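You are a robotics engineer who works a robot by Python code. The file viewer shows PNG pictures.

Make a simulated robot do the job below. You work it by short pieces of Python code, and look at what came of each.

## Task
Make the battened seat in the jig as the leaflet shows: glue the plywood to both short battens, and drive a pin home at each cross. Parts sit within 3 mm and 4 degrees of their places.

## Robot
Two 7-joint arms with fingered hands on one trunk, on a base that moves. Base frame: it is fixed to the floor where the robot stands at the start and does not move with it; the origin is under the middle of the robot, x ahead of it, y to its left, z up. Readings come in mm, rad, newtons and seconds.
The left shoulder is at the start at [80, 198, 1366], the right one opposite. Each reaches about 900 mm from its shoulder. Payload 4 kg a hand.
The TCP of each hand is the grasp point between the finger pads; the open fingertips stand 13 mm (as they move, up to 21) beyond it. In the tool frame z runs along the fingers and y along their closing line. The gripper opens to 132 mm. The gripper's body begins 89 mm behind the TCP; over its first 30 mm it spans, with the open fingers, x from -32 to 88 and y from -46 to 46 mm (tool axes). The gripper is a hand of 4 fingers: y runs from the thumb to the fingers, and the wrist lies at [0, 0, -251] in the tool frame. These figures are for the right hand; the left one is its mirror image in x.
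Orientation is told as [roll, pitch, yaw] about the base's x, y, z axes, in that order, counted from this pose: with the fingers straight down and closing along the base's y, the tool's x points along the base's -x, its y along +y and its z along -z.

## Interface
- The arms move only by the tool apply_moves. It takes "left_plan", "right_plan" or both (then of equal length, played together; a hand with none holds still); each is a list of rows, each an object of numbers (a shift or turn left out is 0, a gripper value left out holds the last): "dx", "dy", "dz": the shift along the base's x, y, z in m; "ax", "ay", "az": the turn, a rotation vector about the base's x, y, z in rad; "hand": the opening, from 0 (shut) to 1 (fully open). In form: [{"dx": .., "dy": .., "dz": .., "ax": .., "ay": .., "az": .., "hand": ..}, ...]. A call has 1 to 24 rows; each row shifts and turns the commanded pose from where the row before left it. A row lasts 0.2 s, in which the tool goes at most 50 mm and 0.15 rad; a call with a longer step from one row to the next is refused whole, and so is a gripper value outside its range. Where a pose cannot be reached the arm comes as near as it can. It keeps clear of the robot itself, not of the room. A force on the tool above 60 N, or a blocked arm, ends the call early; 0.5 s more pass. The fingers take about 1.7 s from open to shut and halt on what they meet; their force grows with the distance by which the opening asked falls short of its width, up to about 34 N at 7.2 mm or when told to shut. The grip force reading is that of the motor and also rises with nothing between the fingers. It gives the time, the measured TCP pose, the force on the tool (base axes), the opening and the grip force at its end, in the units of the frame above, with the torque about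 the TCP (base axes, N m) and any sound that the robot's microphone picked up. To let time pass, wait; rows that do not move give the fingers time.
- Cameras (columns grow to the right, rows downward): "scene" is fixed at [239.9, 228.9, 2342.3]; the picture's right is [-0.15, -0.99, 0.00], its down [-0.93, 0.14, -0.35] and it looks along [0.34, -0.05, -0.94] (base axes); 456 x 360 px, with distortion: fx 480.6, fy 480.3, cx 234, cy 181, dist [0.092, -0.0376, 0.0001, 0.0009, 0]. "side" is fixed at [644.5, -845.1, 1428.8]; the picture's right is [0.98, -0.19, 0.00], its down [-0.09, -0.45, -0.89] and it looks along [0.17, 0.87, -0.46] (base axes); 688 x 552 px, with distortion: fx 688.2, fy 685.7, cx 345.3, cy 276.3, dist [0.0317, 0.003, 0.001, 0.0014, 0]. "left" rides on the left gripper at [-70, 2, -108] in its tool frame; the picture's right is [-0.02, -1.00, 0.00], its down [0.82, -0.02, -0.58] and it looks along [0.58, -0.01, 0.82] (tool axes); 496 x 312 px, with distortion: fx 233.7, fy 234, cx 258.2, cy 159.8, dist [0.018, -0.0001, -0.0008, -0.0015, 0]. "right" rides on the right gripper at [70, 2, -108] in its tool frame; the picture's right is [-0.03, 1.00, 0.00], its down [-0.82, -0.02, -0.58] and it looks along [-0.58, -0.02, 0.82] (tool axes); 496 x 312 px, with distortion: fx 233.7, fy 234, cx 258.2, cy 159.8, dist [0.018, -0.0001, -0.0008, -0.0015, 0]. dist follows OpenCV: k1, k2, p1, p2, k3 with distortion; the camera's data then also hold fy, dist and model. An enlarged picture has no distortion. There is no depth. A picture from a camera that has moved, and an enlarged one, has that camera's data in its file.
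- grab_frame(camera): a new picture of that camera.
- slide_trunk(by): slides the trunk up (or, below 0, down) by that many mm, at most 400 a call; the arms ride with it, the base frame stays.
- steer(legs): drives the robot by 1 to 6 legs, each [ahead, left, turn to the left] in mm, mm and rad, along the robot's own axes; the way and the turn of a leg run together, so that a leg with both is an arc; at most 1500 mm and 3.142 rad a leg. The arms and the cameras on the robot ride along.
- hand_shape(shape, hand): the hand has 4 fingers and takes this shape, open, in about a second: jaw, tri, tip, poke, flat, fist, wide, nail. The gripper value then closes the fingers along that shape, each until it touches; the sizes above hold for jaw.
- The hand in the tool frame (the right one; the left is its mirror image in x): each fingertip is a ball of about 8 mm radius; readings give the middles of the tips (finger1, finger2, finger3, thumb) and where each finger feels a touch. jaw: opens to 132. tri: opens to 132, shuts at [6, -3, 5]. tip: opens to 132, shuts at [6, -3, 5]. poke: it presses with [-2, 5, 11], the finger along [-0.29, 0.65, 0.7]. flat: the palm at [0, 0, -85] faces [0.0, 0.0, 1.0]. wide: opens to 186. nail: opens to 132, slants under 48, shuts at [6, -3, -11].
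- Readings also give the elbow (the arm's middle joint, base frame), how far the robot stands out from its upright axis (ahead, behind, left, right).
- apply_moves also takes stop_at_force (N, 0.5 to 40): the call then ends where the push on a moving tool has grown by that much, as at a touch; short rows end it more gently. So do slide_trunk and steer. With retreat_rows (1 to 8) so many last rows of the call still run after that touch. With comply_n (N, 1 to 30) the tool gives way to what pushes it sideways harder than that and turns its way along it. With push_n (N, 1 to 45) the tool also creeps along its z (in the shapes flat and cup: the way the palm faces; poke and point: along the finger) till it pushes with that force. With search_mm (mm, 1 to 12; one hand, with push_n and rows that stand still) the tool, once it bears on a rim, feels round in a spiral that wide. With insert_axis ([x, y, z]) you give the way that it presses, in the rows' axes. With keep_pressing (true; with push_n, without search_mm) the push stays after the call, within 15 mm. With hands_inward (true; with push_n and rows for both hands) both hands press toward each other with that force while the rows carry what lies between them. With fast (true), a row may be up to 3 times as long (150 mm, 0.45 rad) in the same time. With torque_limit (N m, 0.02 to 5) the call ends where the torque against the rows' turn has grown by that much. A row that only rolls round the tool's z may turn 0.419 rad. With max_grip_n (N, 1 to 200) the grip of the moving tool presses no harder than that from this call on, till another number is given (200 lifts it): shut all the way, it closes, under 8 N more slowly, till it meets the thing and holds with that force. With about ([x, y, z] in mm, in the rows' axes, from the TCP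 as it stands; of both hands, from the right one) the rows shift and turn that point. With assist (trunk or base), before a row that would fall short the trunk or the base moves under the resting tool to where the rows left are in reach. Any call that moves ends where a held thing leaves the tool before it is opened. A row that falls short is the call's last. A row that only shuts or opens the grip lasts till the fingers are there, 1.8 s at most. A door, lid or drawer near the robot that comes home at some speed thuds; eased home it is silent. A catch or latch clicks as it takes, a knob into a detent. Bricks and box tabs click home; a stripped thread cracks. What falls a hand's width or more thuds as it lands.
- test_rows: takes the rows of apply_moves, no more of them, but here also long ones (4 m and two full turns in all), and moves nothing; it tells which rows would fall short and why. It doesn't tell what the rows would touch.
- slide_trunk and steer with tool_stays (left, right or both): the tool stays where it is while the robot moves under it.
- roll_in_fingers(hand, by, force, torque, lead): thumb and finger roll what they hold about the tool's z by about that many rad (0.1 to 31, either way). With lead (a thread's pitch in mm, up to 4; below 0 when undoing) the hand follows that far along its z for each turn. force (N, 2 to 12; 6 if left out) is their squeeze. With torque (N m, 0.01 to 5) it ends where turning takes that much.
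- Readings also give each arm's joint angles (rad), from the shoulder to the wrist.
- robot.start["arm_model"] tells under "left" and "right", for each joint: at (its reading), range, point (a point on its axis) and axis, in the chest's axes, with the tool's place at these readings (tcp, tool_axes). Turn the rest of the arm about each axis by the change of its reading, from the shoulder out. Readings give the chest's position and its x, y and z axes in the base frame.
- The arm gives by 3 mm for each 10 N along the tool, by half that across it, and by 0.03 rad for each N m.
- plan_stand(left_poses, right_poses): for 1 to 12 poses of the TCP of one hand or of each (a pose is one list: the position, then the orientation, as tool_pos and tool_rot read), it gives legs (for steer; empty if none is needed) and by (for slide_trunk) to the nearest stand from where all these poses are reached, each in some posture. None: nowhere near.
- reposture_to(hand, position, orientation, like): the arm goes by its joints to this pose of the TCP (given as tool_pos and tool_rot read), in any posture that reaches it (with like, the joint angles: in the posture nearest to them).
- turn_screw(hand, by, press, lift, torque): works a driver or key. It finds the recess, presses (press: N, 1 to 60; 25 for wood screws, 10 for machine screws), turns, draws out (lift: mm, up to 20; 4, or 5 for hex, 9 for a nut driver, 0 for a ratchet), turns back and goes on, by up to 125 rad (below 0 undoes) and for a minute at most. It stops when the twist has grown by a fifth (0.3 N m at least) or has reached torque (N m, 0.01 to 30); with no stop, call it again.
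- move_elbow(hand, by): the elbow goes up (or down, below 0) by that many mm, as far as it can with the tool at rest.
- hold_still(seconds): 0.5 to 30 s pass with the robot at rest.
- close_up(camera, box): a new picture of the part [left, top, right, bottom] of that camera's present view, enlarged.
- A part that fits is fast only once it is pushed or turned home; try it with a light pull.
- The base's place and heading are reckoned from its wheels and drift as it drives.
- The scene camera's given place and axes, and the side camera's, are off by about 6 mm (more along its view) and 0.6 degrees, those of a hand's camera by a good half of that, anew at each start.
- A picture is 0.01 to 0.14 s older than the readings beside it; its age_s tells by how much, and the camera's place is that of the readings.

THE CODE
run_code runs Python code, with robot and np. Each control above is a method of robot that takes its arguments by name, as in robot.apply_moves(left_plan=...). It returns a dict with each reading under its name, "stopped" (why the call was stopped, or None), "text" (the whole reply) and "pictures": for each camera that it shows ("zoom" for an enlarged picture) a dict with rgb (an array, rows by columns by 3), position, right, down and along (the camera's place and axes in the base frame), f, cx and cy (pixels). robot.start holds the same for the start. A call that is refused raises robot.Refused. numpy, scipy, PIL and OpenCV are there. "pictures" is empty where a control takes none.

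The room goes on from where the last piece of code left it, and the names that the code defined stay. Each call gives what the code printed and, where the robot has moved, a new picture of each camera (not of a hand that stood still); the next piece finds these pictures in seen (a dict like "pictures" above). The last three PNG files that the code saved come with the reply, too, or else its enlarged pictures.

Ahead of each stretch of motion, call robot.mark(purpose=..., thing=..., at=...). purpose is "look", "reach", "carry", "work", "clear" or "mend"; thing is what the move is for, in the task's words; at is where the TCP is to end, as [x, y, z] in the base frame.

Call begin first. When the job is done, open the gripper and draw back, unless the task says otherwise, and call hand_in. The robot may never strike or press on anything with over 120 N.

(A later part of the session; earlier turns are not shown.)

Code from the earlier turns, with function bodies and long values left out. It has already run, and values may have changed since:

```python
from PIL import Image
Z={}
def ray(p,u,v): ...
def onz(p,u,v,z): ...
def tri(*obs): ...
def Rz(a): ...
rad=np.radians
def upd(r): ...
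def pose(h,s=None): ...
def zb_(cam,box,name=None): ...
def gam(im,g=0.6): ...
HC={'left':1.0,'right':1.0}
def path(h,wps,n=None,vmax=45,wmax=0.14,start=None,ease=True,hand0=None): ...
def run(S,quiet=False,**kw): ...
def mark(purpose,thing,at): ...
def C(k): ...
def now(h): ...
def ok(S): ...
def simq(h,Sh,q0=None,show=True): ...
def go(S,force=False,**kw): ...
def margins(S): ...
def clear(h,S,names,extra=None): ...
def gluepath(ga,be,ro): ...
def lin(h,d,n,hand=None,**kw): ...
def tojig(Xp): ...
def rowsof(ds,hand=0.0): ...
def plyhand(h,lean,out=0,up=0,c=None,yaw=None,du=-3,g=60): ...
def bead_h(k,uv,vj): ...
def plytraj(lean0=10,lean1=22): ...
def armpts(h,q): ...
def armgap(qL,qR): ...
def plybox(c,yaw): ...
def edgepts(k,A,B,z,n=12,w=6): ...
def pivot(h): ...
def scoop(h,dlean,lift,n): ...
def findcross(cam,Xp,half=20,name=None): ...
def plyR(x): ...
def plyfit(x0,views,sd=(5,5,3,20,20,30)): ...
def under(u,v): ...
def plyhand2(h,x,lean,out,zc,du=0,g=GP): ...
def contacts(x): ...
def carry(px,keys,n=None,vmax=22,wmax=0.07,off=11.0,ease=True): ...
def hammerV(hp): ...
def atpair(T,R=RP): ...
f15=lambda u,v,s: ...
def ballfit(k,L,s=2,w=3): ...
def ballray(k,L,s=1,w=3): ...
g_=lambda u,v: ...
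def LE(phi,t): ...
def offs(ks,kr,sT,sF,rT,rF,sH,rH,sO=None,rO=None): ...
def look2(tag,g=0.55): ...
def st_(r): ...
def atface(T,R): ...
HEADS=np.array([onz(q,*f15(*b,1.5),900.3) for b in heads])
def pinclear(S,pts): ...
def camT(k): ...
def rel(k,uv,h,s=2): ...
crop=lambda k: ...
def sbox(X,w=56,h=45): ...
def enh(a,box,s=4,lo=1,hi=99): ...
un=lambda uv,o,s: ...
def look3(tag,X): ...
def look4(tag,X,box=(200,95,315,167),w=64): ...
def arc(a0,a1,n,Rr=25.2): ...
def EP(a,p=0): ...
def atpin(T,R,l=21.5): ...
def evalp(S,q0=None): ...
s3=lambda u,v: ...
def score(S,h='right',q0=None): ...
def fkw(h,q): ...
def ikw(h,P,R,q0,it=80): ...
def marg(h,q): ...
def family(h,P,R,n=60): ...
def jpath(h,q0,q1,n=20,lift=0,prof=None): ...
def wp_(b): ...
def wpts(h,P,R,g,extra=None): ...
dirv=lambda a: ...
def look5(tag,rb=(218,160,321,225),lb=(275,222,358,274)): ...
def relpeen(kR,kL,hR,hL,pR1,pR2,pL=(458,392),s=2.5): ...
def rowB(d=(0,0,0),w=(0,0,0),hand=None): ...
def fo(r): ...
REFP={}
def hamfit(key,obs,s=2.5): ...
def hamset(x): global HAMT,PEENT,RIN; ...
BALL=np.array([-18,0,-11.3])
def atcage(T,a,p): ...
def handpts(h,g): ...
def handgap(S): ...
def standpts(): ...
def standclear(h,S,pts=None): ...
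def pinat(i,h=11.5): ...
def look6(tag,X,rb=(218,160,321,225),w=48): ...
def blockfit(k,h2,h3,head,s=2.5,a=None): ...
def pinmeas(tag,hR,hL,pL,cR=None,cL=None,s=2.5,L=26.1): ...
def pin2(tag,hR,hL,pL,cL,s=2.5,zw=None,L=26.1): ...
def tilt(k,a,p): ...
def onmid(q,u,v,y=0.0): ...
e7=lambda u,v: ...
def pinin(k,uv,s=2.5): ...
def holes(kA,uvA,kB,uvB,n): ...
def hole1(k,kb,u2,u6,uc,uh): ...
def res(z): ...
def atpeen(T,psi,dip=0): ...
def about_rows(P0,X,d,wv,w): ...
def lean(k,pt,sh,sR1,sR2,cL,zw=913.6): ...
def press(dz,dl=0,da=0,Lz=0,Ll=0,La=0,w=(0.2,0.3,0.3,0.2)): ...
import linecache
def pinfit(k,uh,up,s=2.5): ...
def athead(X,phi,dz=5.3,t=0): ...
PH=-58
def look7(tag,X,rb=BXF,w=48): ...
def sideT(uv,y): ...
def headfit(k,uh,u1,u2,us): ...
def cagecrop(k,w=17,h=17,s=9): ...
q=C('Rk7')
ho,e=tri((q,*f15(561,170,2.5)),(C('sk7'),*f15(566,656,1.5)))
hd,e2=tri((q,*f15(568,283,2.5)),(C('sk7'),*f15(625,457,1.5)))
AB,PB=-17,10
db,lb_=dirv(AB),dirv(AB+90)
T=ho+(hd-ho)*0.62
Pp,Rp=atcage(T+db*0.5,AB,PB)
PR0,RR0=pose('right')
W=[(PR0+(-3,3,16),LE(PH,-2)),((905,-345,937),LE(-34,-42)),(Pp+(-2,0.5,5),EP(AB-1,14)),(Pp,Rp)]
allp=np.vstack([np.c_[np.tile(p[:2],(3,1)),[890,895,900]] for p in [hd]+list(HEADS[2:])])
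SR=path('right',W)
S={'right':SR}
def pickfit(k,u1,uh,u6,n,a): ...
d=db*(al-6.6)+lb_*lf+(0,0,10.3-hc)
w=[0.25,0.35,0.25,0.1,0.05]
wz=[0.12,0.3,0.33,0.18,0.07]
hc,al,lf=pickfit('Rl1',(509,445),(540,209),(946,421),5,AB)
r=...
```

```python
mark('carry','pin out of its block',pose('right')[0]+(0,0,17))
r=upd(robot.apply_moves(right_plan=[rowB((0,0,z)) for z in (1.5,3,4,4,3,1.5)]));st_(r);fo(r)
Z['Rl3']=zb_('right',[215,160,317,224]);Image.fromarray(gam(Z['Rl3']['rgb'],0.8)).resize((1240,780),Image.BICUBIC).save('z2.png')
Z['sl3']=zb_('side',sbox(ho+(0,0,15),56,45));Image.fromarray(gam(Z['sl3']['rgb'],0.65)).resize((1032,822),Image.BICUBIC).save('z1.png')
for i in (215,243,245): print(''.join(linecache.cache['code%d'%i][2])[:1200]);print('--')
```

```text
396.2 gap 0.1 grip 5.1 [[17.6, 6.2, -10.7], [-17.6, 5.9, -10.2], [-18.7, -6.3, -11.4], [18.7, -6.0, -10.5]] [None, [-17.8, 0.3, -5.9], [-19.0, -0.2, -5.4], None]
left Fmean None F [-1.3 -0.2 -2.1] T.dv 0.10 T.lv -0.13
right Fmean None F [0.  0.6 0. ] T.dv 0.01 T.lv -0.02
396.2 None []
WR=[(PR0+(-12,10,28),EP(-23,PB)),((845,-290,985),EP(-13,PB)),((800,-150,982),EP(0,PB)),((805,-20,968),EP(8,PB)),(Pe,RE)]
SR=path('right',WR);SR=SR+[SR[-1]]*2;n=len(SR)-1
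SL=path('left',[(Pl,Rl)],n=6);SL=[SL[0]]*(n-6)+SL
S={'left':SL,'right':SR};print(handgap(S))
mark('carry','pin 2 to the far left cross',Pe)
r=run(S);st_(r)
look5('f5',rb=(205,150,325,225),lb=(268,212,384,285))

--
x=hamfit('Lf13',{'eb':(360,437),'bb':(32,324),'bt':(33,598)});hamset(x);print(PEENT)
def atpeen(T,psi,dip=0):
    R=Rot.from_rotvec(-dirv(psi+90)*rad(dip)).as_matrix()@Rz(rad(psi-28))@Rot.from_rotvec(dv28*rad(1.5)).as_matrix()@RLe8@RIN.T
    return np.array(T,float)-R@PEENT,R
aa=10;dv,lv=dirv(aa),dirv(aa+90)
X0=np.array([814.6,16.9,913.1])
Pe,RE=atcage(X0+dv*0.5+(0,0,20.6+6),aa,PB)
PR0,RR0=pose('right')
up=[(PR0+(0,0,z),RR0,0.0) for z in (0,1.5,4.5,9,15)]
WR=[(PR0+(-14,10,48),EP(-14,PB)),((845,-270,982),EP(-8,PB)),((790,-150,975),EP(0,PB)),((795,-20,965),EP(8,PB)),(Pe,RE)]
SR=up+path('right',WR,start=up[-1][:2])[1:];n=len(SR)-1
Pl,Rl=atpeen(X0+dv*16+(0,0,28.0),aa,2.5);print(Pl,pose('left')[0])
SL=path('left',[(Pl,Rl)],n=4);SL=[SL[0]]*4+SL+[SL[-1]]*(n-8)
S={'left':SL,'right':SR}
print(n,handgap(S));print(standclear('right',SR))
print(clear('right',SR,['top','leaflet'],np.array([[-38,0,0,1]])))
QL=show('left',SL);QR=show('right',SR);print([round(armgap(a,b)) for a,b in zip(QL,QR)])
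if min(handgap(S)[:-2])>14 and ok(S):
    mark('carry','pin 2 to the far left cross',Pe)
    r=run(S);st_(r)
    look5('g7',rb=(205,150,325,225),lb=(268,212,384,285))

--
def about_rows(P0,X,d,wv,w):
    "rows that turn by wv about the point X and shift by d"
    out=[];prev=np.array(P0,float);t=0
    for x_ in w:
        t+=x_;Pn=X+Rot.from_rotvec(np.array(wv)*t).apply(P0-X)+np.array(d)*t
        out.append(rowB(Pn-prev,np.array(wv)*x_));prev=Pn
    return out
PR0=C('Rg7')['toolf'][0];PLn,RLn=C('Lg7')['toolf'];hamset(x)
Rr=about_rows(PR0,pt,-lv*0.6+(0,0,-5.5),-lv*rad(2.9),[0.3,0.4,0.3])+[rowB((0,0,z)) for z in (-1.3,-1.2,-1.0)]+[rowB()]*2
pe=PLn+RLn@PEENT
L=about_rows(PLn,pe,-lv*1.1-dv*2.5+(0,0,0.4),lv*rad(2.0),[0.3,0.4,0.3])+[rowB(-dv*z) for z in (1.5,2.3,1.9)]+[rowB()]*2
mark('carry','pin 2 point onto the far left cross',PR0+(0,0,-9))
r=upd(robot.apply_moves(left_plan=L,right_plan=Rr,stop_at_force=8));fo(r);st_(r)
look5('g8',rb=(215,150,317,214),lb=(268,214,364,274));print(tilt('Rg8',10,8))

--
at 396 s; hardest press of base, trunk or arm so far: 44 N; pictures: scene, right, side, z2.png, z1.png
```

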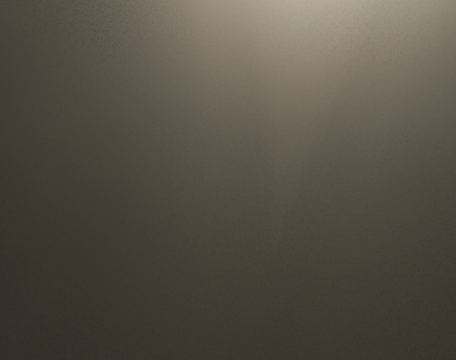

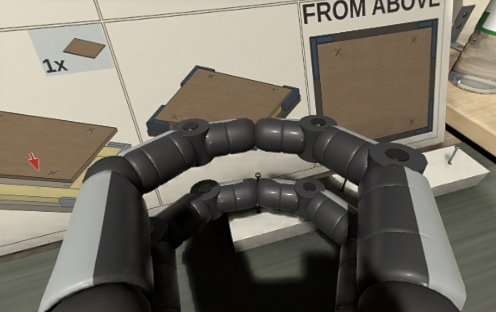

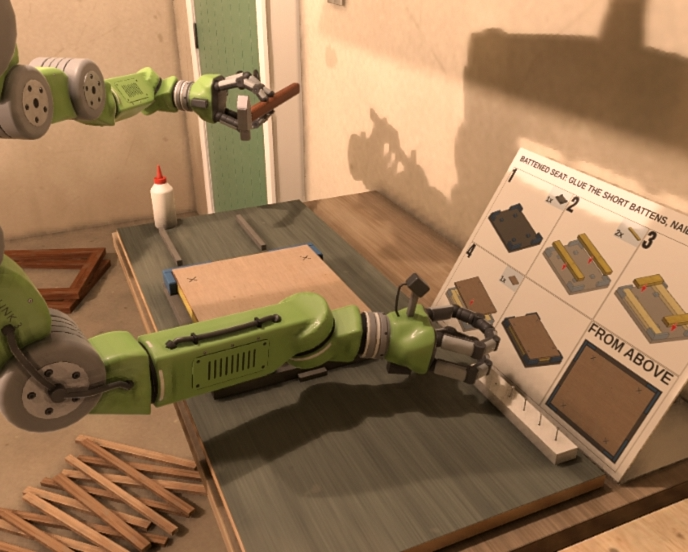

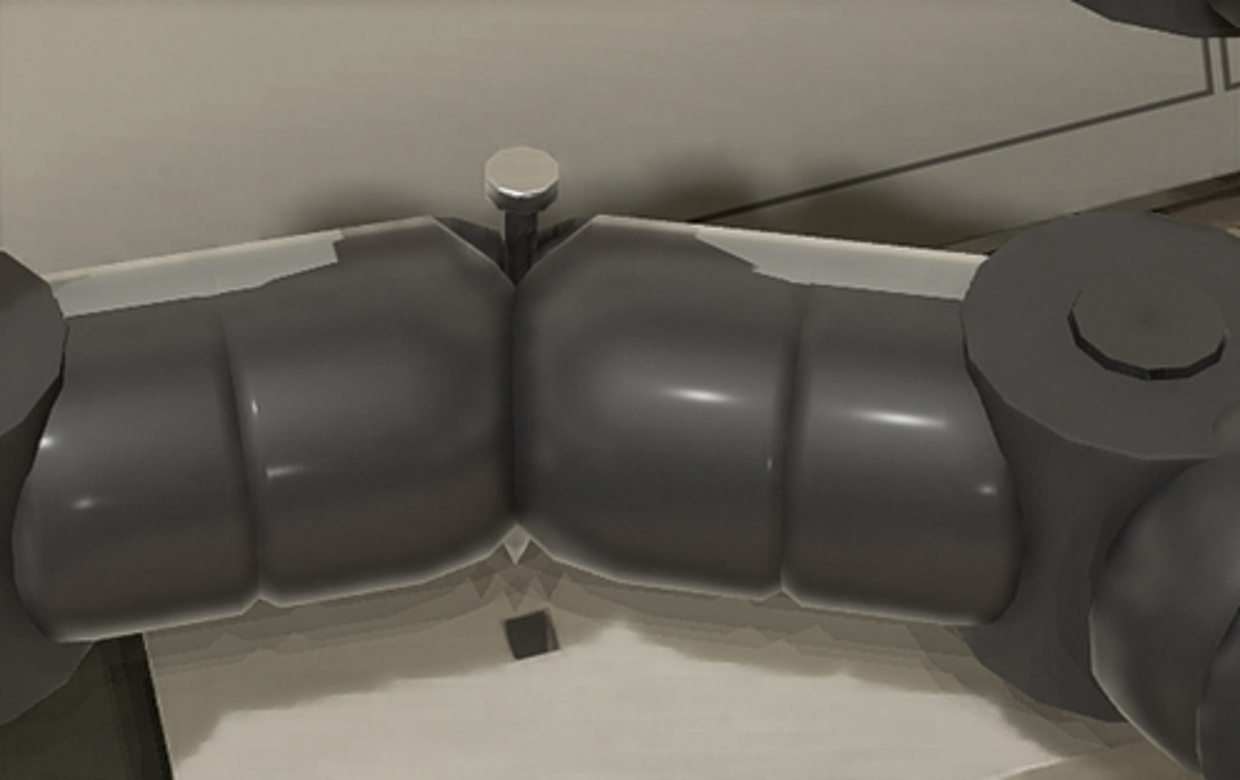

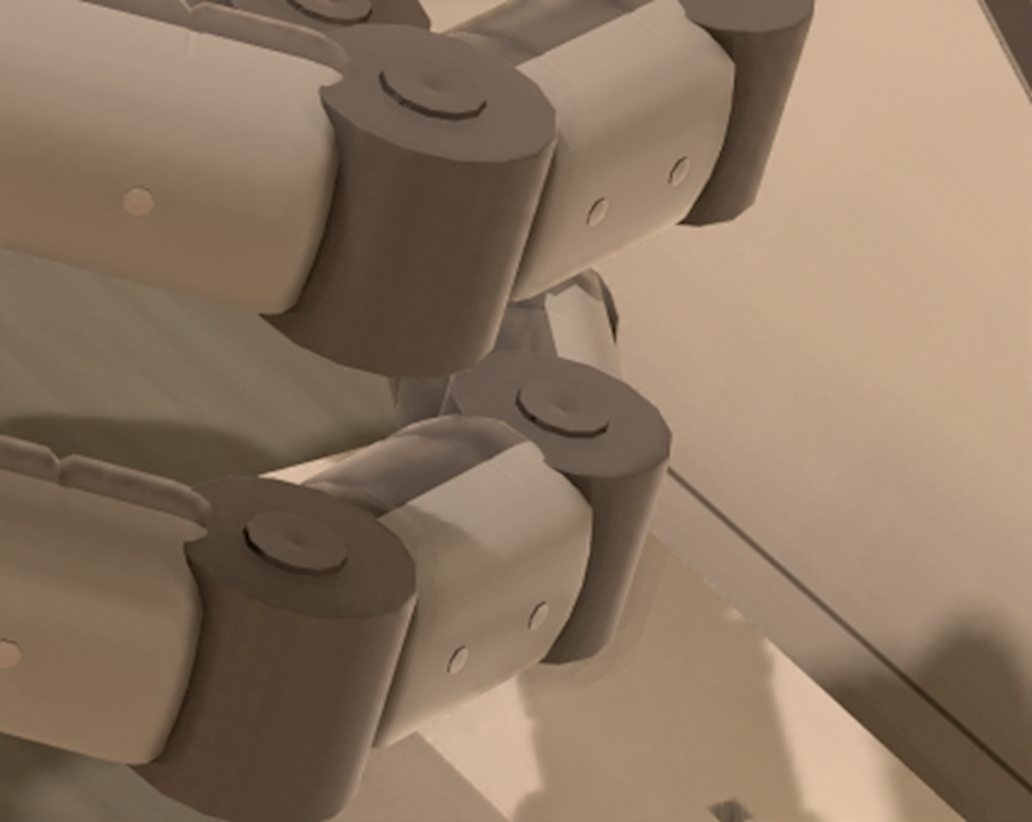

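```python
hT,pT=pinfit('Rl3',(521,171),(516,563))
aa=10;dv,lv=dirv(aa),dirv(aa+90);PP=8
X0=np.array([814.4,16.6,913.2])
RE=EP(aa,PP);Pe=X0+(0,0,5)-RE@pT
PR0,RR0=pose('right');PL0,RL0=pose('left')
Pl,Rl=atpeen(X0+dv*17+(0,0,29.0),aa,1.0);print(Pl,Pe)
SL=path('left',[((895,60,1070),Rz(rad(35))@Rl),(Pl+(8,6,30),Rz(rad(3))@Rl),(Pl,Rl)])
WR=[(PR0+(-14,10,33),EP(-14,10)),((845,-270,982),EP(-8,10)),((790,-150,975),EP(0,10)),((795,-20,965),EP(8,9)),(Pe,RE)]
SR=path('right',WR)
for dly in (8,10,12):
    n=max(len(SL),dly+len(SR))
    S={'left':SL+[SL[-1]]*(n-len(SL)),'right':[SR[0]]*dly+SR+[SR[-1]]*(n-dly-len(SR))}
    QL,QR=simq('left',S['left'],show=False),simq('right',S['right'],show=False)
    print(dly,n,len(SL),handgap(S),[round(armgap(a,b)) for a,b in zip(QL,QR)])
print(standclear('right',SR),clear('right',SR,['top','leaflet'],np.array([[-38,0,0,1]])));print(clear('left',SL,['top','leaflet','bottle'],HAMT));print(margins(S),ok(S))
```

```text
head [-9.85  0.2  -4.1 ] point [-35.93  -0.73  -3.46] tilt 1.4
[889.27 -79.17 959.07] [822.83  17.35 953.3 ]
8 23 23 [490 491 492 489 483 475 466 457 448 438 424 399 351 299 251 204 157 116  68  30   8   5  10] [324, 329, 338, 345, 348, 348, 345, 340, 334, 330, 330, 305, 275, 238, 202, 167, 132, 103, 77, 61, 48, 35, 27]
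10 23 23 [490 491 492 489 483 475 466 457 448 438 429 419 405 353 298 246 200 158 111  73  37  17  10] [324, 329, 338, 345, 348, 348, 345, 340, 334, 327, 319, 314, 315, 293, 256, 215, 175, 140, 104, 69, 44, 32, 27]
12 25 23 [490 491 492 489 483 475 466 457 448 438 429 419 409 386 334 283 240 191 141  98  61  40  33  20  10] [324, 329, 338, 345, 348, 348, 345, 340, 334, 327, 319, 311, 303, 299, 302, 269, 220, 182, 144, 104, 68, 39, 22, 23, 27]
[ 82  86  81  63  49  44  38  39  57  81 102 108 111] {'top': array([29, 44, 59, 46, 38, 29, 27, 24, 21, 18, 13,  5,  0]), 'leaflet': array([ 32,  47,  77, 106, 131, 152, 170, 178, 187, 206, 944, 944, 944])}
{'top': array([230, 229, 226, 224, 221, 219, 216, 211, 204, 197, 189, 180, 171, 164, 157, 151, 145, 136, 117,  94,  69,  44,  29]), 'leaflet': array([944, 944, 944, 944, 944, 944, 944, 944, 944, 944, 944, 944, 944, 944, 944, 944, 944, 944,  51,  55,  59,  60,  59]), 'bottle': array([111, 120, 137, 154, 165, 166, 164, 165, 168, 173, 180, 189, 201, 214, 230, 248, 267, 288, 312, 339, 357, 361, 361])}
left end [-0.21, 0.34, 0.58, 1.01, 0.91, -2.34, 1.25] min [-0.21, 0.29, 0.58, 0.2, 0.91, -2.66, 1.25] max [0.98, 0.57, 1.1, 1.01, 2.18, -2.01, 2.14] err 0.001
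  column clearance 137
right end [-1.0, -0.02, 0.37, 1.14, 1.42, 0.96, -0.27] min [-1.03, -0.55, 0.37, 1.14, 1.42, 0.55, -0.51] max [-0.19, -0.02, 0.55, 1.62, 1.83, 1.07, -0.27] err 0.0
  column clearance 46
True True
at 396 s; hardest press of base, trunk or arm so far: 44 N; pictures: scene, side
```

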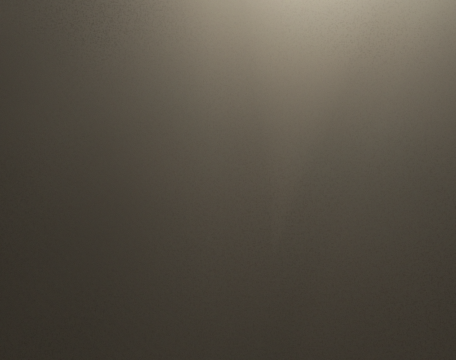

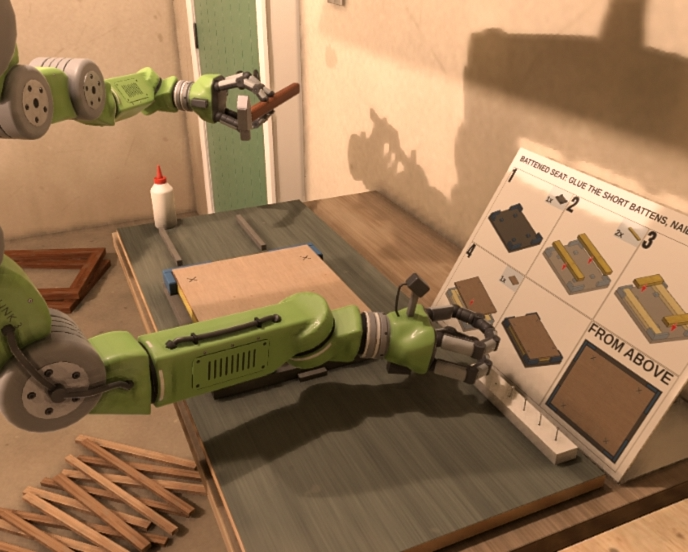

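```python
Pl,Rl=atpeen(X0+dv*19+(0,0,29.0),aa,1.0)
SL=path('left',[((895,60,1070),Rz(rad(35))@Rl),(Pl+(8,6,30),Rz(rad(3))@Rl),(Pl,Rl)])
dly=11;n=max(len(SL),dly+len(SR))
S={'left':SL+[SL[-1]]*(n-len(SL)),'right':[SR[0]]*dly+SR+[SR[-1]]*(n-dly-len(SR))};print(n,handgap(S)[-6:])
mark('carry','pin to the far left cross, hammer brought beside it',Pe)
r=run(S);st_(r)
look5('l4',rb=(205,150,325,225),lb=(258,212,374,285))
```

```text
24 [130  85  58  44  22  12]
t 401.8 stopped None
left [890.59 -77.36 957.7 ] rpy [  4.01  -4.47 -81.22] F [-0.27 -0.24 -3.  ] T [-0.16, -0.02, 0.0] gap 19.3 grip 34.2 q [-0.202, 0.276, 0.747, 0.878, 0.871, -2.271, 1.19]
right [821.89  15.97 951.  ] rpy [  -1.03   82.1  -171.17] F [ 0.05 -0.22 -0.6 ] T [0.0, -0.02, 0.0] gap 0.1 grip 4.9 q [-1.011, -0.052, 0.424, 1.105, 1.408, 0.972, -0.25]
  > left_touch: [[-18.3, 11.5, 3.9], [17.6, 12.2, 3.7], [18.2, -12.2, 5.0], [-19.1, -12.3, 4.4]]
  > right_touch: [-, [-17.9, -0.5, -4.0], [-19.3, 0.1, -3.9], -]
  > left joints allow a turn about the tool's z of: [4.363, -1.92]
  > right joints allow a turn about the tool's z of: [3.316, -3.142]
  > hardest press of base, trunk or arm so far: 44 N
  > stops so far: 3
401.8 gap 0.1 grip 4.9 [[18.6, 5.1, -10.8], [-17.6, 5.9, -10.2], [-18.7, -6.3, -11.4], [18.7, -6.0, -10.5]] [None, [-17.9, -0.5, -4.0], [-19.3, 0.1, -3.9], None]
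R [821.96  16.71 951.47] L [891.13 -77.07 958.12]
at 402 s; hardest press of base, trunk or arm so far: 44 N; pictures: scene, right, left, side, z2.png, z3.png
```

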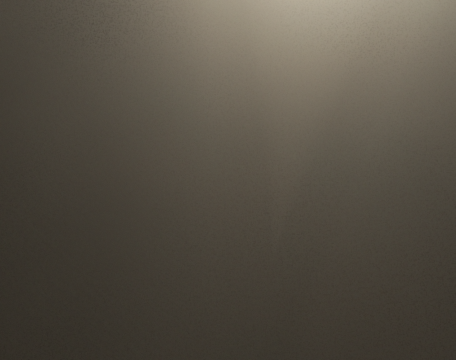

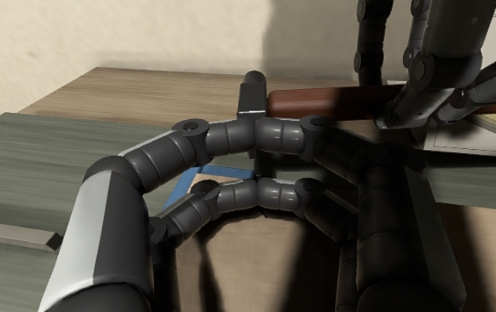

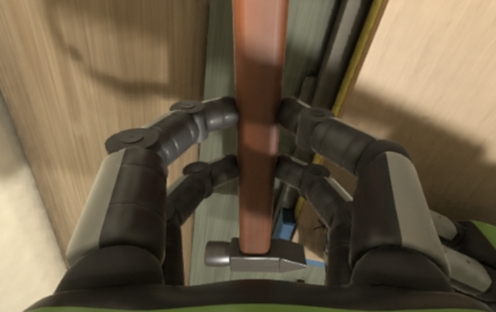

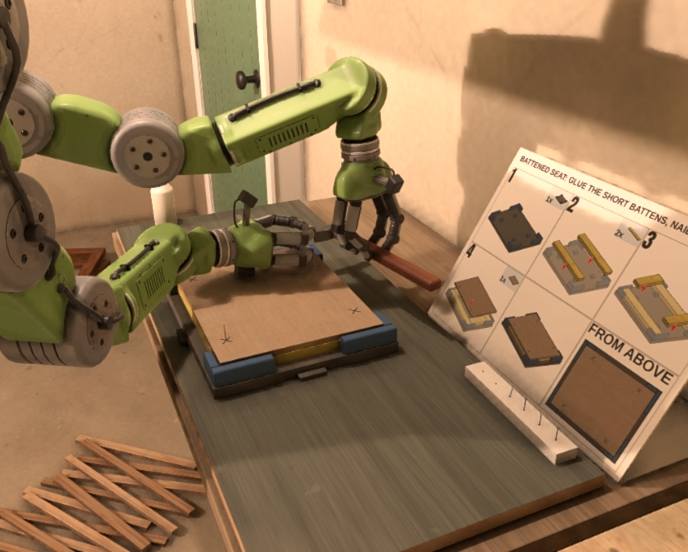

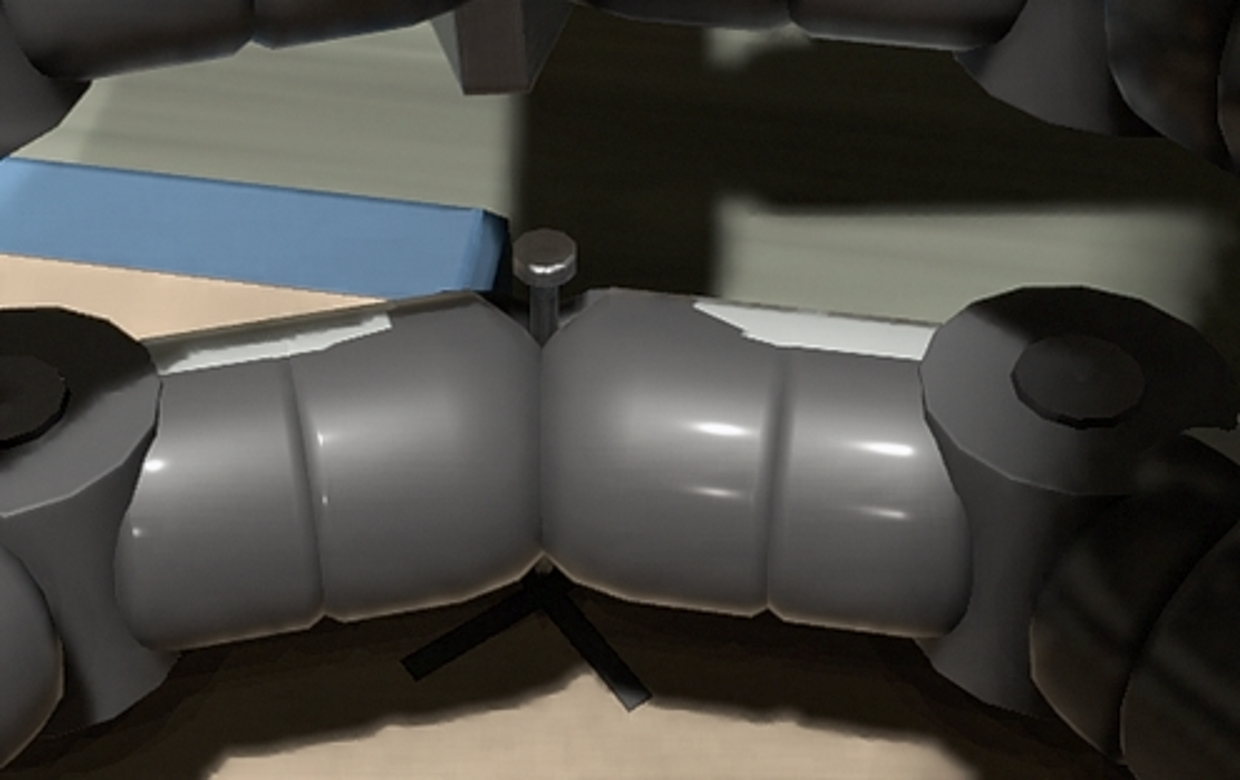

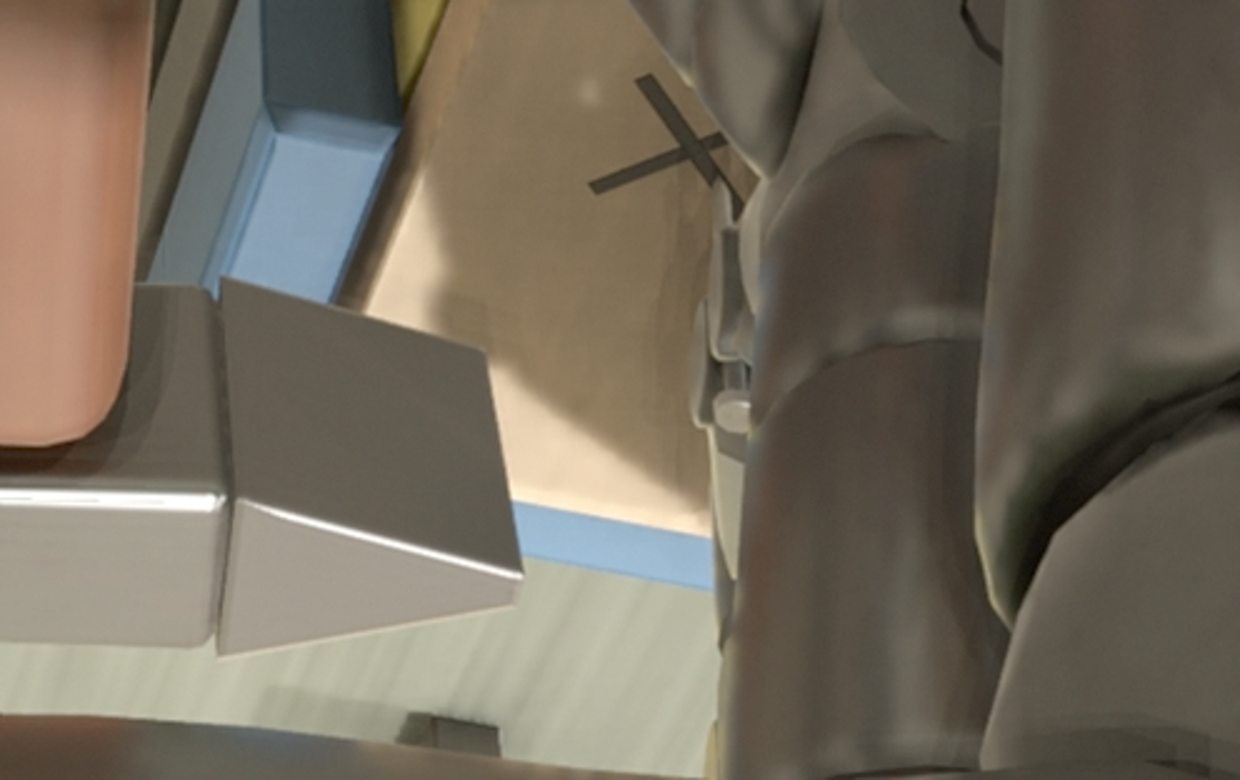

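```python
x=hamfit('Ll4',{'eb':(486,352),'bb':(222,277),'bt':(240,501),'et':(522,576),'bf':(218,658)});hamset(x);print(PEENT)
qr,ql=C('Rl4'),C('Ll4');P,R=qr['toolf'];bc=P+R@BALL
hd,e1=tri((qr,*f15(545,248,2.5)),(ql,*f15(733,414,2.5)));pt,e2=tri((qr,*f15(543,581,2.5)),(ql,*f15(722,178,2.5)));cx,e3=tri((qr,*f15(548,585,2.5)),(ql,*f15(692,150,2.5)))
rel=lambda a:np.round([a@dv,a@lv,a[2]],2)
print('head',hd,e1,'point',pt,e2,'cross',cx,e3,'len',np.linalg.norm(hd-pt))
print('point-cross',rel(pt-cx),'head-point',rel(hd-pt),'head-balls',rel(hd-bc),'tilt',tilt('Rl4',10,8))
relpeen('Rl4','Ll4',(545,248),(733,414),(530,92),(464,94),pL=(486,352))
```

```text
in-grip rot deg [-0.7  3.4  0.7] t [ 0.5 -0.6  0. ] res 0.86
world tilt vs hanging ref (about dv, lv, z) deg [ -1.1  -2.  -18.8]
[107.93 -42.04  11.27]
head [816.89  15.46 941.74] [0.5, 0.5] point [813.24  15.61 916.48] [0.6, 0.6] cross [815.26  15.81 913.42] [0.4, 0.4] len 25.520929729049648
point-cross [-2.02  0.16  3.06] head-point [ 3.56 -0.79 25.26] head-balls [ 8.45 -0.42  6.55] tilt [ 0.16 -0.11 -0.08]
head [816.89  15.46 941.74] [0.5, 0.5] peen along 18.37 left 2.96 up -5.40 [0.4, 0.4]
at 402 s; hardest press of base, trunk or arm so far: 44 N; pictures: none, as the robot has not moved
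```

```python
def edge(k,r1,r2,l1,l2):
    qr,ql=C('R'+k),C('L'+k)
    def plane(q,a,b):
        o,d1=ray(q,*f15(*a,2.5));o,d2=ray(q,*f15(*b,2.5));n=np.cross(d1,d2);return n/np.linalg.norm(n)
    d=np.cross(plane(qr,r1,r2),plane(ql,l1,l2));d/=d[2];print(k,'edge top leans along %.1f left %.1f deg'%(np.degrees(d@dv),np.degrees(d@lv)))
edge('l4',(497,93),(488,10),(486,352),(522,576))
for k,r1,r2,l1,l2 in (('h0',(532,155),(530,20),(468,462),(505,708)),('h1',(510,290),(499,10),(446,463),(455,540))): edge(k,r1,r2,l1,l2)
PLn,RLn=C('Ll4')['toolf'];u_=RLn@RIN@(REFP['et']-REFP['eb']);print('by fit',np.degrees([u_@dv/u_[2],u_@lv/u_[2]]))
b_=RLn@RIN@(REFP['bb']-REFP['eb']);print('bottom face rises away from the edge by deg',np.degrees(b_[2]/(b_@dv)))
```

```text
l4 edge top leans along -2.5 left 2.0 deg
h0 edge top leans along -3.2 left -1.0 deg
h1 edge top leans along -2.0 left -0.4 deg
by fit [-3.29  3.53]
bottom face rises away from the edge by deg 5.64967854217999
at 402 s; hardest press of base, trunk or arm so far: 44 N; pictures: none, as the robot has not moved
```

```python
PLn,RLn=C('Ll4')['toolf'];pe=PLn+RLn@PEENT
w=[0.2,0.33,0.3,0.17]
Rr=[rowB((2.3*dv-0.1*lv)*a+np.array([0,0,-3.5])*b) for a,b in zip([0.45,0.4,0.15,0],[0.15,0.3,0.33,0.22])]
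L=about_rows(PLn,pe,-12.0*dv-3.1*lv+(0,0,3.3),lv*rad(1.4)+dv*rad(2.0),w)
mark('carry','pin point onto the far left cross',pose('right')[0]+2.3*dv+(0,0,-3.5))
r=upd(robot.apply_moves(left_plan=L+[rowB()]*2,right_plan=Rr+[rowB()]*2));fo(r);st_(r)
look5('l5',(215,150,317,214),(268,214,364,274))
```

```text
left Fmean [ 0.13 -0.34 -2.64] F [-1.  -0.2 -2.6] T.dv -0.18 T.lv 0.03
right Fmean [0.36 0.17 0.02] F [ 1.1 -0.2  0.1] T.dv -0.03 T.lv -0.01
403.1 None []
403.1 gap 0.1 grip 4.9 [[18.6, 5.1, -10.8], [-17.6, 5.9, -10.2], [-18.7, -6.3, -11.4], [18.7, -6.0, -10.5]] [None, [-17.4, 0.6, -4.2], [-18.9, -0.2, -4.0], None]
R [824.18  17.85 949.12] L [879.29 -84.6  955.78]
at 403 s; hardest press of base, trunk or arm so far: 44 N; pictures: scene, left, side, z2.png, z3.png
```

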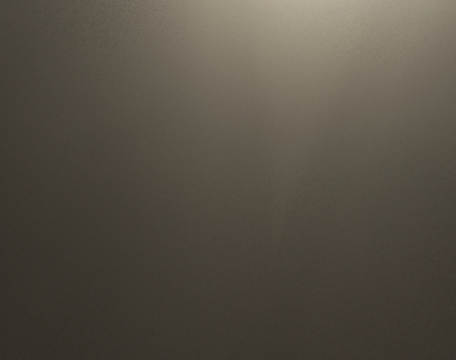

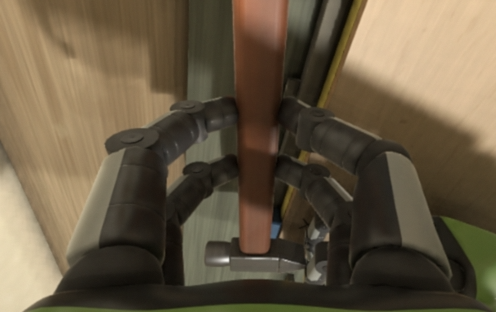

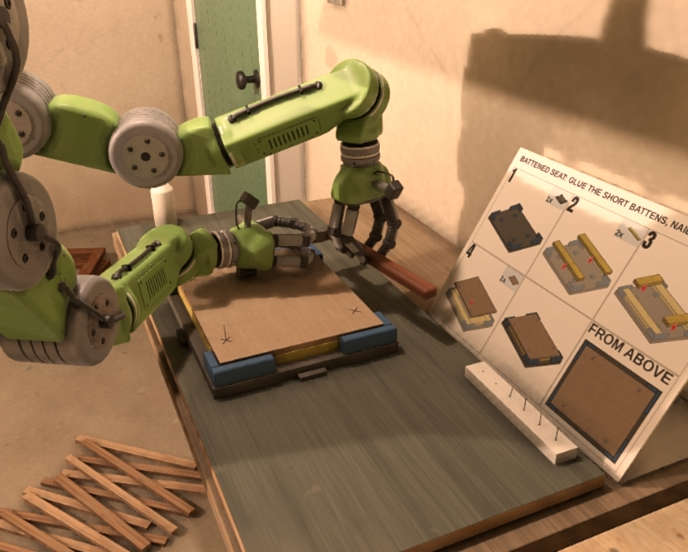

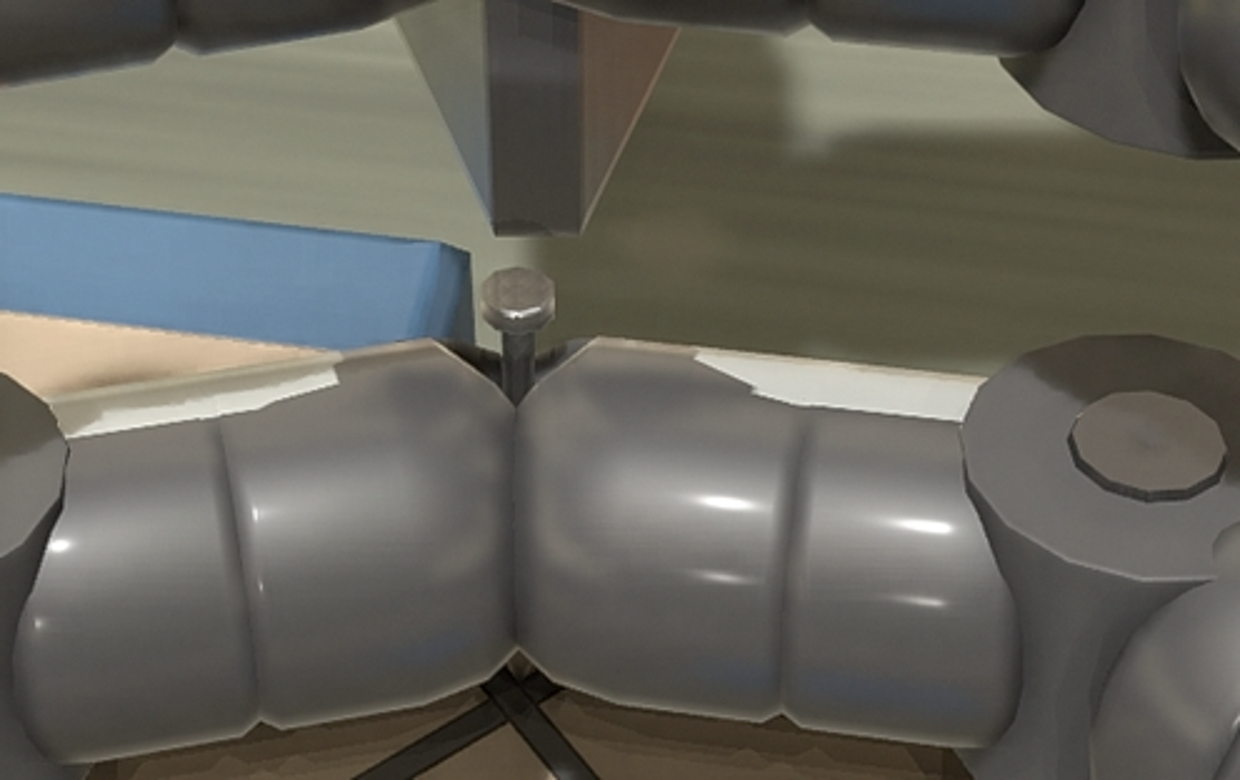

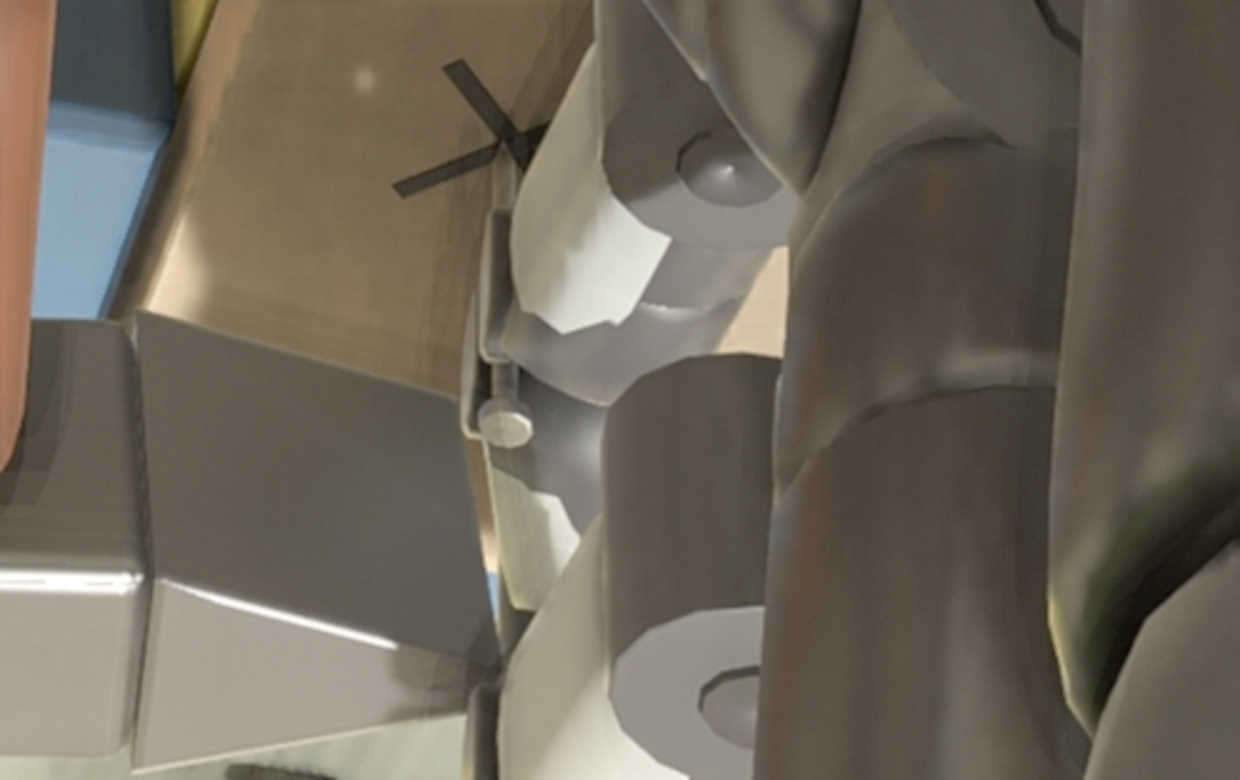

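```python
def meas(k,hR,hL,pR,pL,cR,cL):
    qr,ql=C('R'+k),C('L'+k);P,R=qr['toolf'];bc=P+R@BALL
    hd,e1=tri((qr,*f15(*hR,2.5)),(ql,*f15(*hL,2.5)));pt,e2=tri((qr,*f15(*pR,2.5)),(ql,*f15(*pL,2.5)));cx,e3=tri((qr,*f15(*cR,2.5)),(ql,*f15(*cL,2.5)))
    rel=lambda a:np.round([a@dv,a@lv,a[2]],2)
    print('errs',e1,e2,e3,'len %.1f'%np.linalg.norm(hd-pt),'cross',cx)
    print('point-cross',rel(pt-cx),'head-point',rel(hd-pt),'head-balls',rel(hd-bc))
meas('l5',(518,293),(506,429),(519,676),(505,148),(511,704),(511,143))
relpeen('Rl5','Ll5',(518,293),(506,429),(581,234),(495,236),pL=(458,400))
edge('l5',(538,235),(532,10),(458,400),(501,660))
```

```text
errs [1.3, 1.3] [1.4, 1.4] [1.2, 1.2] len 25.4 cross [814.63  16.58 912.43]
point-cross [ 0.75 -0.54  1.15] head-point [ 3.09 -0.61 25.2 ] head-balls [ 7.86 -0.81  5.95]
head [818.6   16.12 938.78] [1.3, 1.3] peen along 3.60 left -0.97 up 0.15 [1.3, 1.3]
l5 edge top leans along -1.3 left -0.3 deg
at 403 s; hardest press of base, trunk or arm so far: 44 N; pictures: none, as the robot has not moved
```

```python
zz=np.array([0,0,1.])
Rr=[rowB(-0.4*dv+0.4*lv-1.0*zz),rowB(-0.1*dv+0.3*lv-1.2*zz),rowB(-0.6*dv-0.8*zz),rowB(-0.7*dv-0.4*zz),rowB(-0.5*dv),rowB()]
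L=[rowB(0.8*lv),rowB(0.7*lv-1.0*dv),rowB(-2.4*dv-0.2*zz),rowB(-3.0*dv-0.2*zz),rowB(-2.6*dv),rowB(-1.0*dv)]
mark('work','start the pin at the far left cross',pose('right')[0]-2.3*dv-6*zz)
r=upd(robot.apply_moves(left_plan=L+[rowB()]*3,right_plan=Rr+[rowB()]*3));fo(r);st_(r)
look5('l6',(215,150,317,214),(268,214,364,274))
```

```text
left Fmean [ 2.6   0.47 -2.41] F [ 2.4  0.8 -3.4] T.dv -0.16 T.lv -0.04
right Fmean [-2.1 -0.1  3.4] F [-2.1 -0.7  4. ] T.dv 0.03 T.lv 0.05
405.1 None []
405.1 gap 0.1 grip 4.8 [[18.5, 5.8, -10.5], [-17.6, 5.9, -10.2], [-18.7, -6.3, -11.4], [18.7, -6.0, -10.5]] [None, [-19.7, 0.0, -5.8], [-17.7, -1.2, -4.8], None]
R [821.46  18.33 947.  ] L [870.81 -85.38 955.12]
at 405 s; hardest press of base, trunk or arm so far: 44 N; pictures: scene, right, left, side, z2.png, z3.png
```

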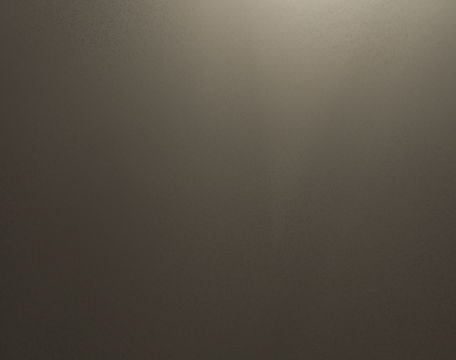

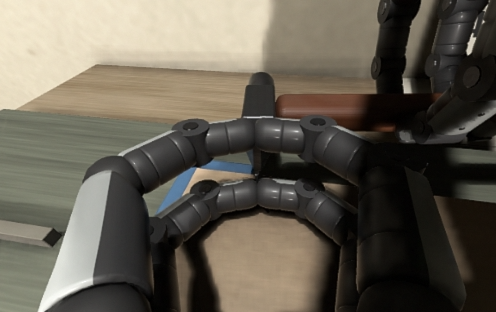

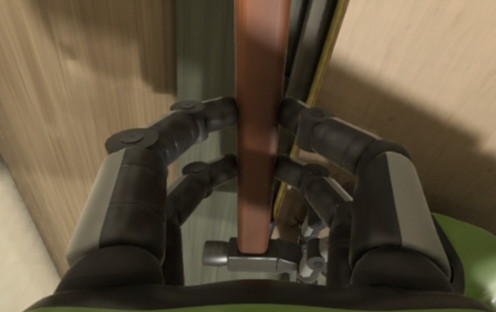

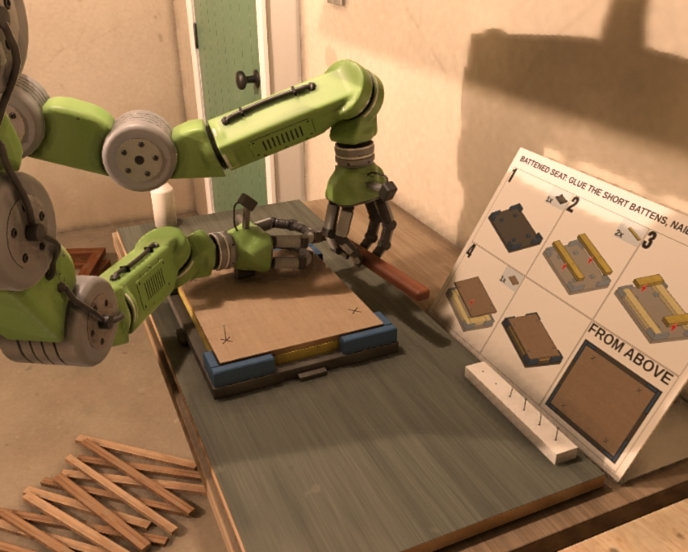

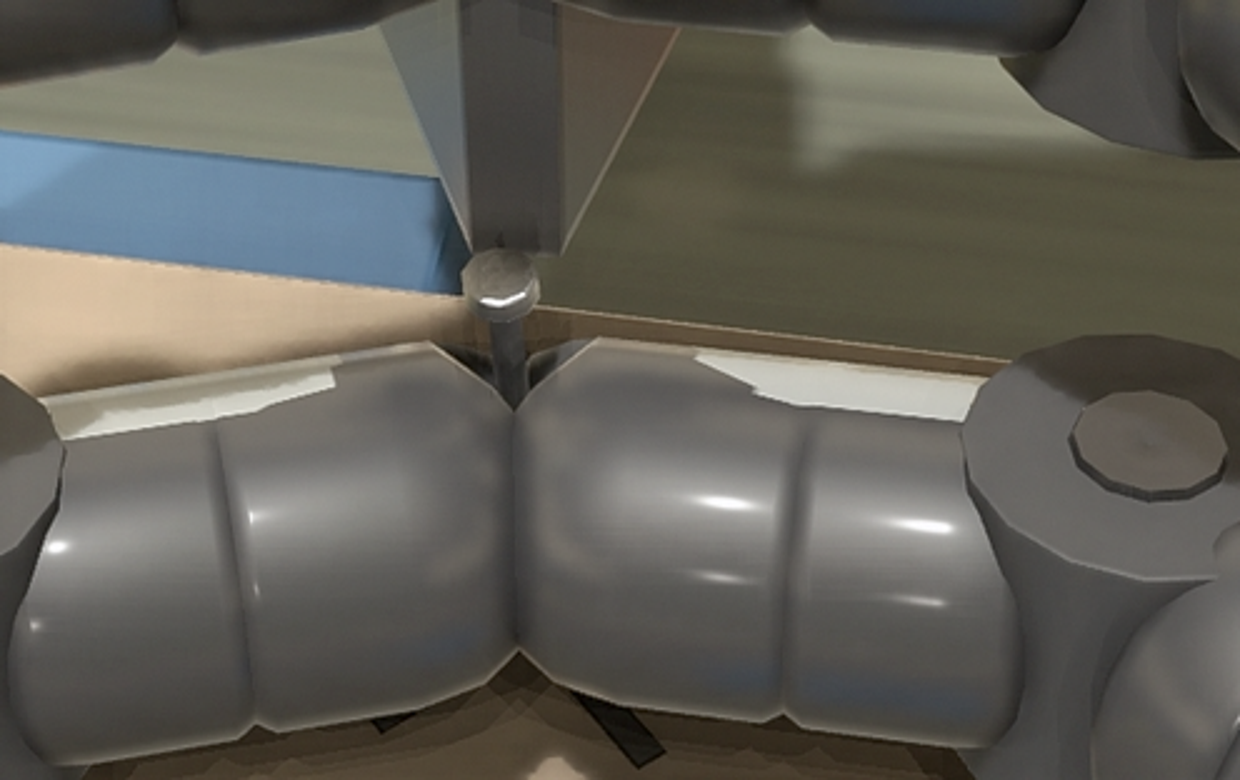

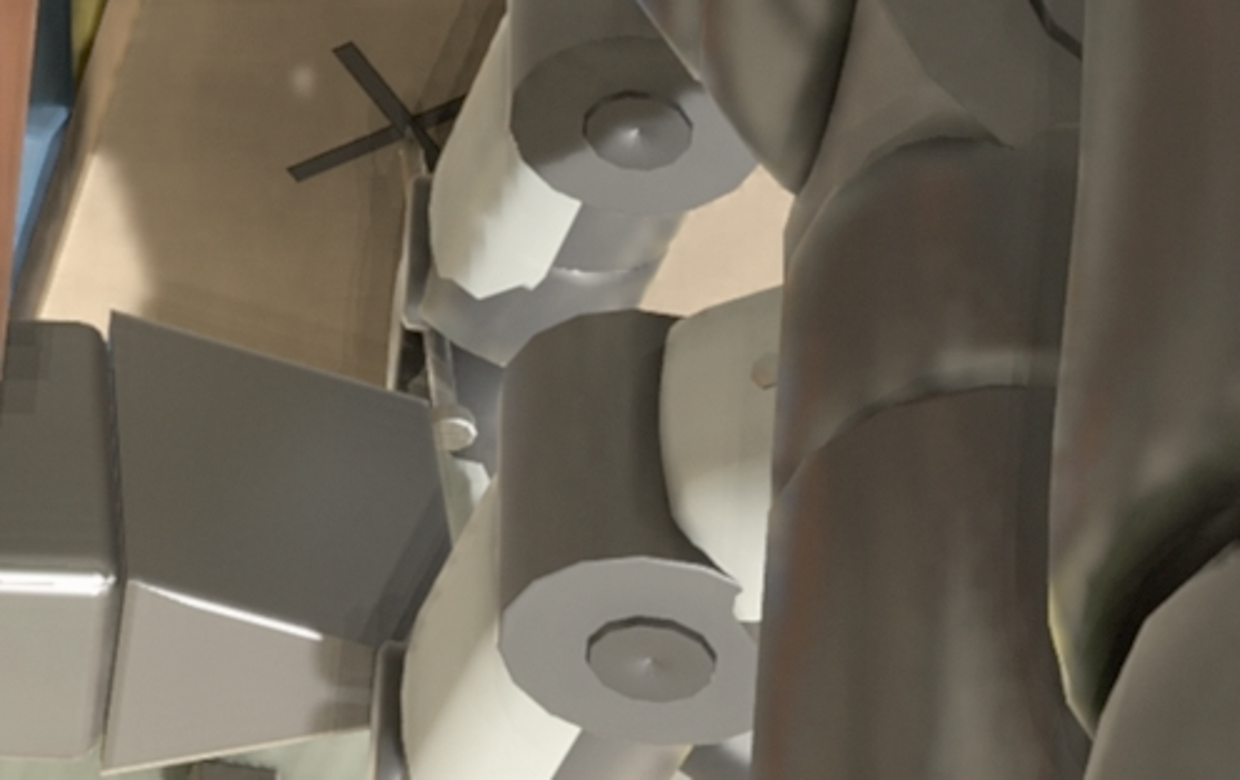

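```python
pin2('l6',(501,281),(455,433),(411,141),(408,126))
relpeen('Rl6','Ll6',(501,281),(455,433),(563,255),(472,256),pL=(430,402))
lean('l6',(411,141),(447,400),(513,390),(506,322),(408,126));edge('l6',(517,255),(508,10),(430,402),(448,535));print(tilt('Rl6',10,8))
```

```text
head [815.28  17.95 939.36] [1.6, 1.6] from balls: along 7.50 left 0.64 up 8.65
point (no side lean) rel head along 0.39 up -25.54 | (by length) along 0.28 left 0.61
wood z 913.26 h0 17.45 | point rel cross along -0.37 left 1.59 | head rel point along -0.28 left -0.62 cross [816.1  17.1 913.3]
head [814.49  16.9  938.41] [1.6, 1.6] peen along 1.89 left -0.75 up -0.29 [1.6, 1.6]
l6 lean along -0.8 left 2.1 deg | along if no side lean -0.4 point-cross [-0.37  1.57]
l6 edge top leans along -0.4 left -0.2 deg
[ 0.2  -0.14  0.02]
at 405 s; hardest press of base, trunk or arm so far: 44 N; pictures: none, as the robot has not moved
```

```python
L=[rowB(1.6*dv+0.1*zz),rowB(1.2*dv+0.6*zz+0.4*lv),rowB(0.4*zz+0.3*lv),rowB(-1.8*dv),rowB(-2.0*dv),rowB(-1.0*dv)]
Rr=[rowB(0.2*dv+0.3*zz),rowB(0.2*dv+0.3*zz-0.2*lv)]+[rowB()]*4
r=upd(robot.apply_moves(left_plan=L+[rowB()]*3,right_plan=Rr+[rowB()]*3));fo(r);st_(r)
look5('l7',(215,150,317,214),(268,214,364,274))
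```

```text
left Fmean [ 3.57  0.2  -3.37] F [ 4.3 -0.  -2.5] T.dv -0.25 T.lv -0.05
right Fmean [-3.26  0.03  3.35] F [-2.3 -0.7  3.1] T.dv -0.01 T.lv 0.01
406.9 None []
406.9 gap 0.1 grip 5.2 [[18.5, 5.8, -10.5], [-17.6, 5.9, -10.2], [-18.7, -6.3, -11.4], [18.7, -6.0, -10.5]] [None, [-21.3, -0.4, -4.6], [-18.6, -1.4, -5.0], None]
R [821.38  18.34 946.96] L [869.63 -84.65 957.36]
at 407 s; hardest press of base, trunk or arm so far: 44 N; pictures: scene, side, z2.png, z3.png
```

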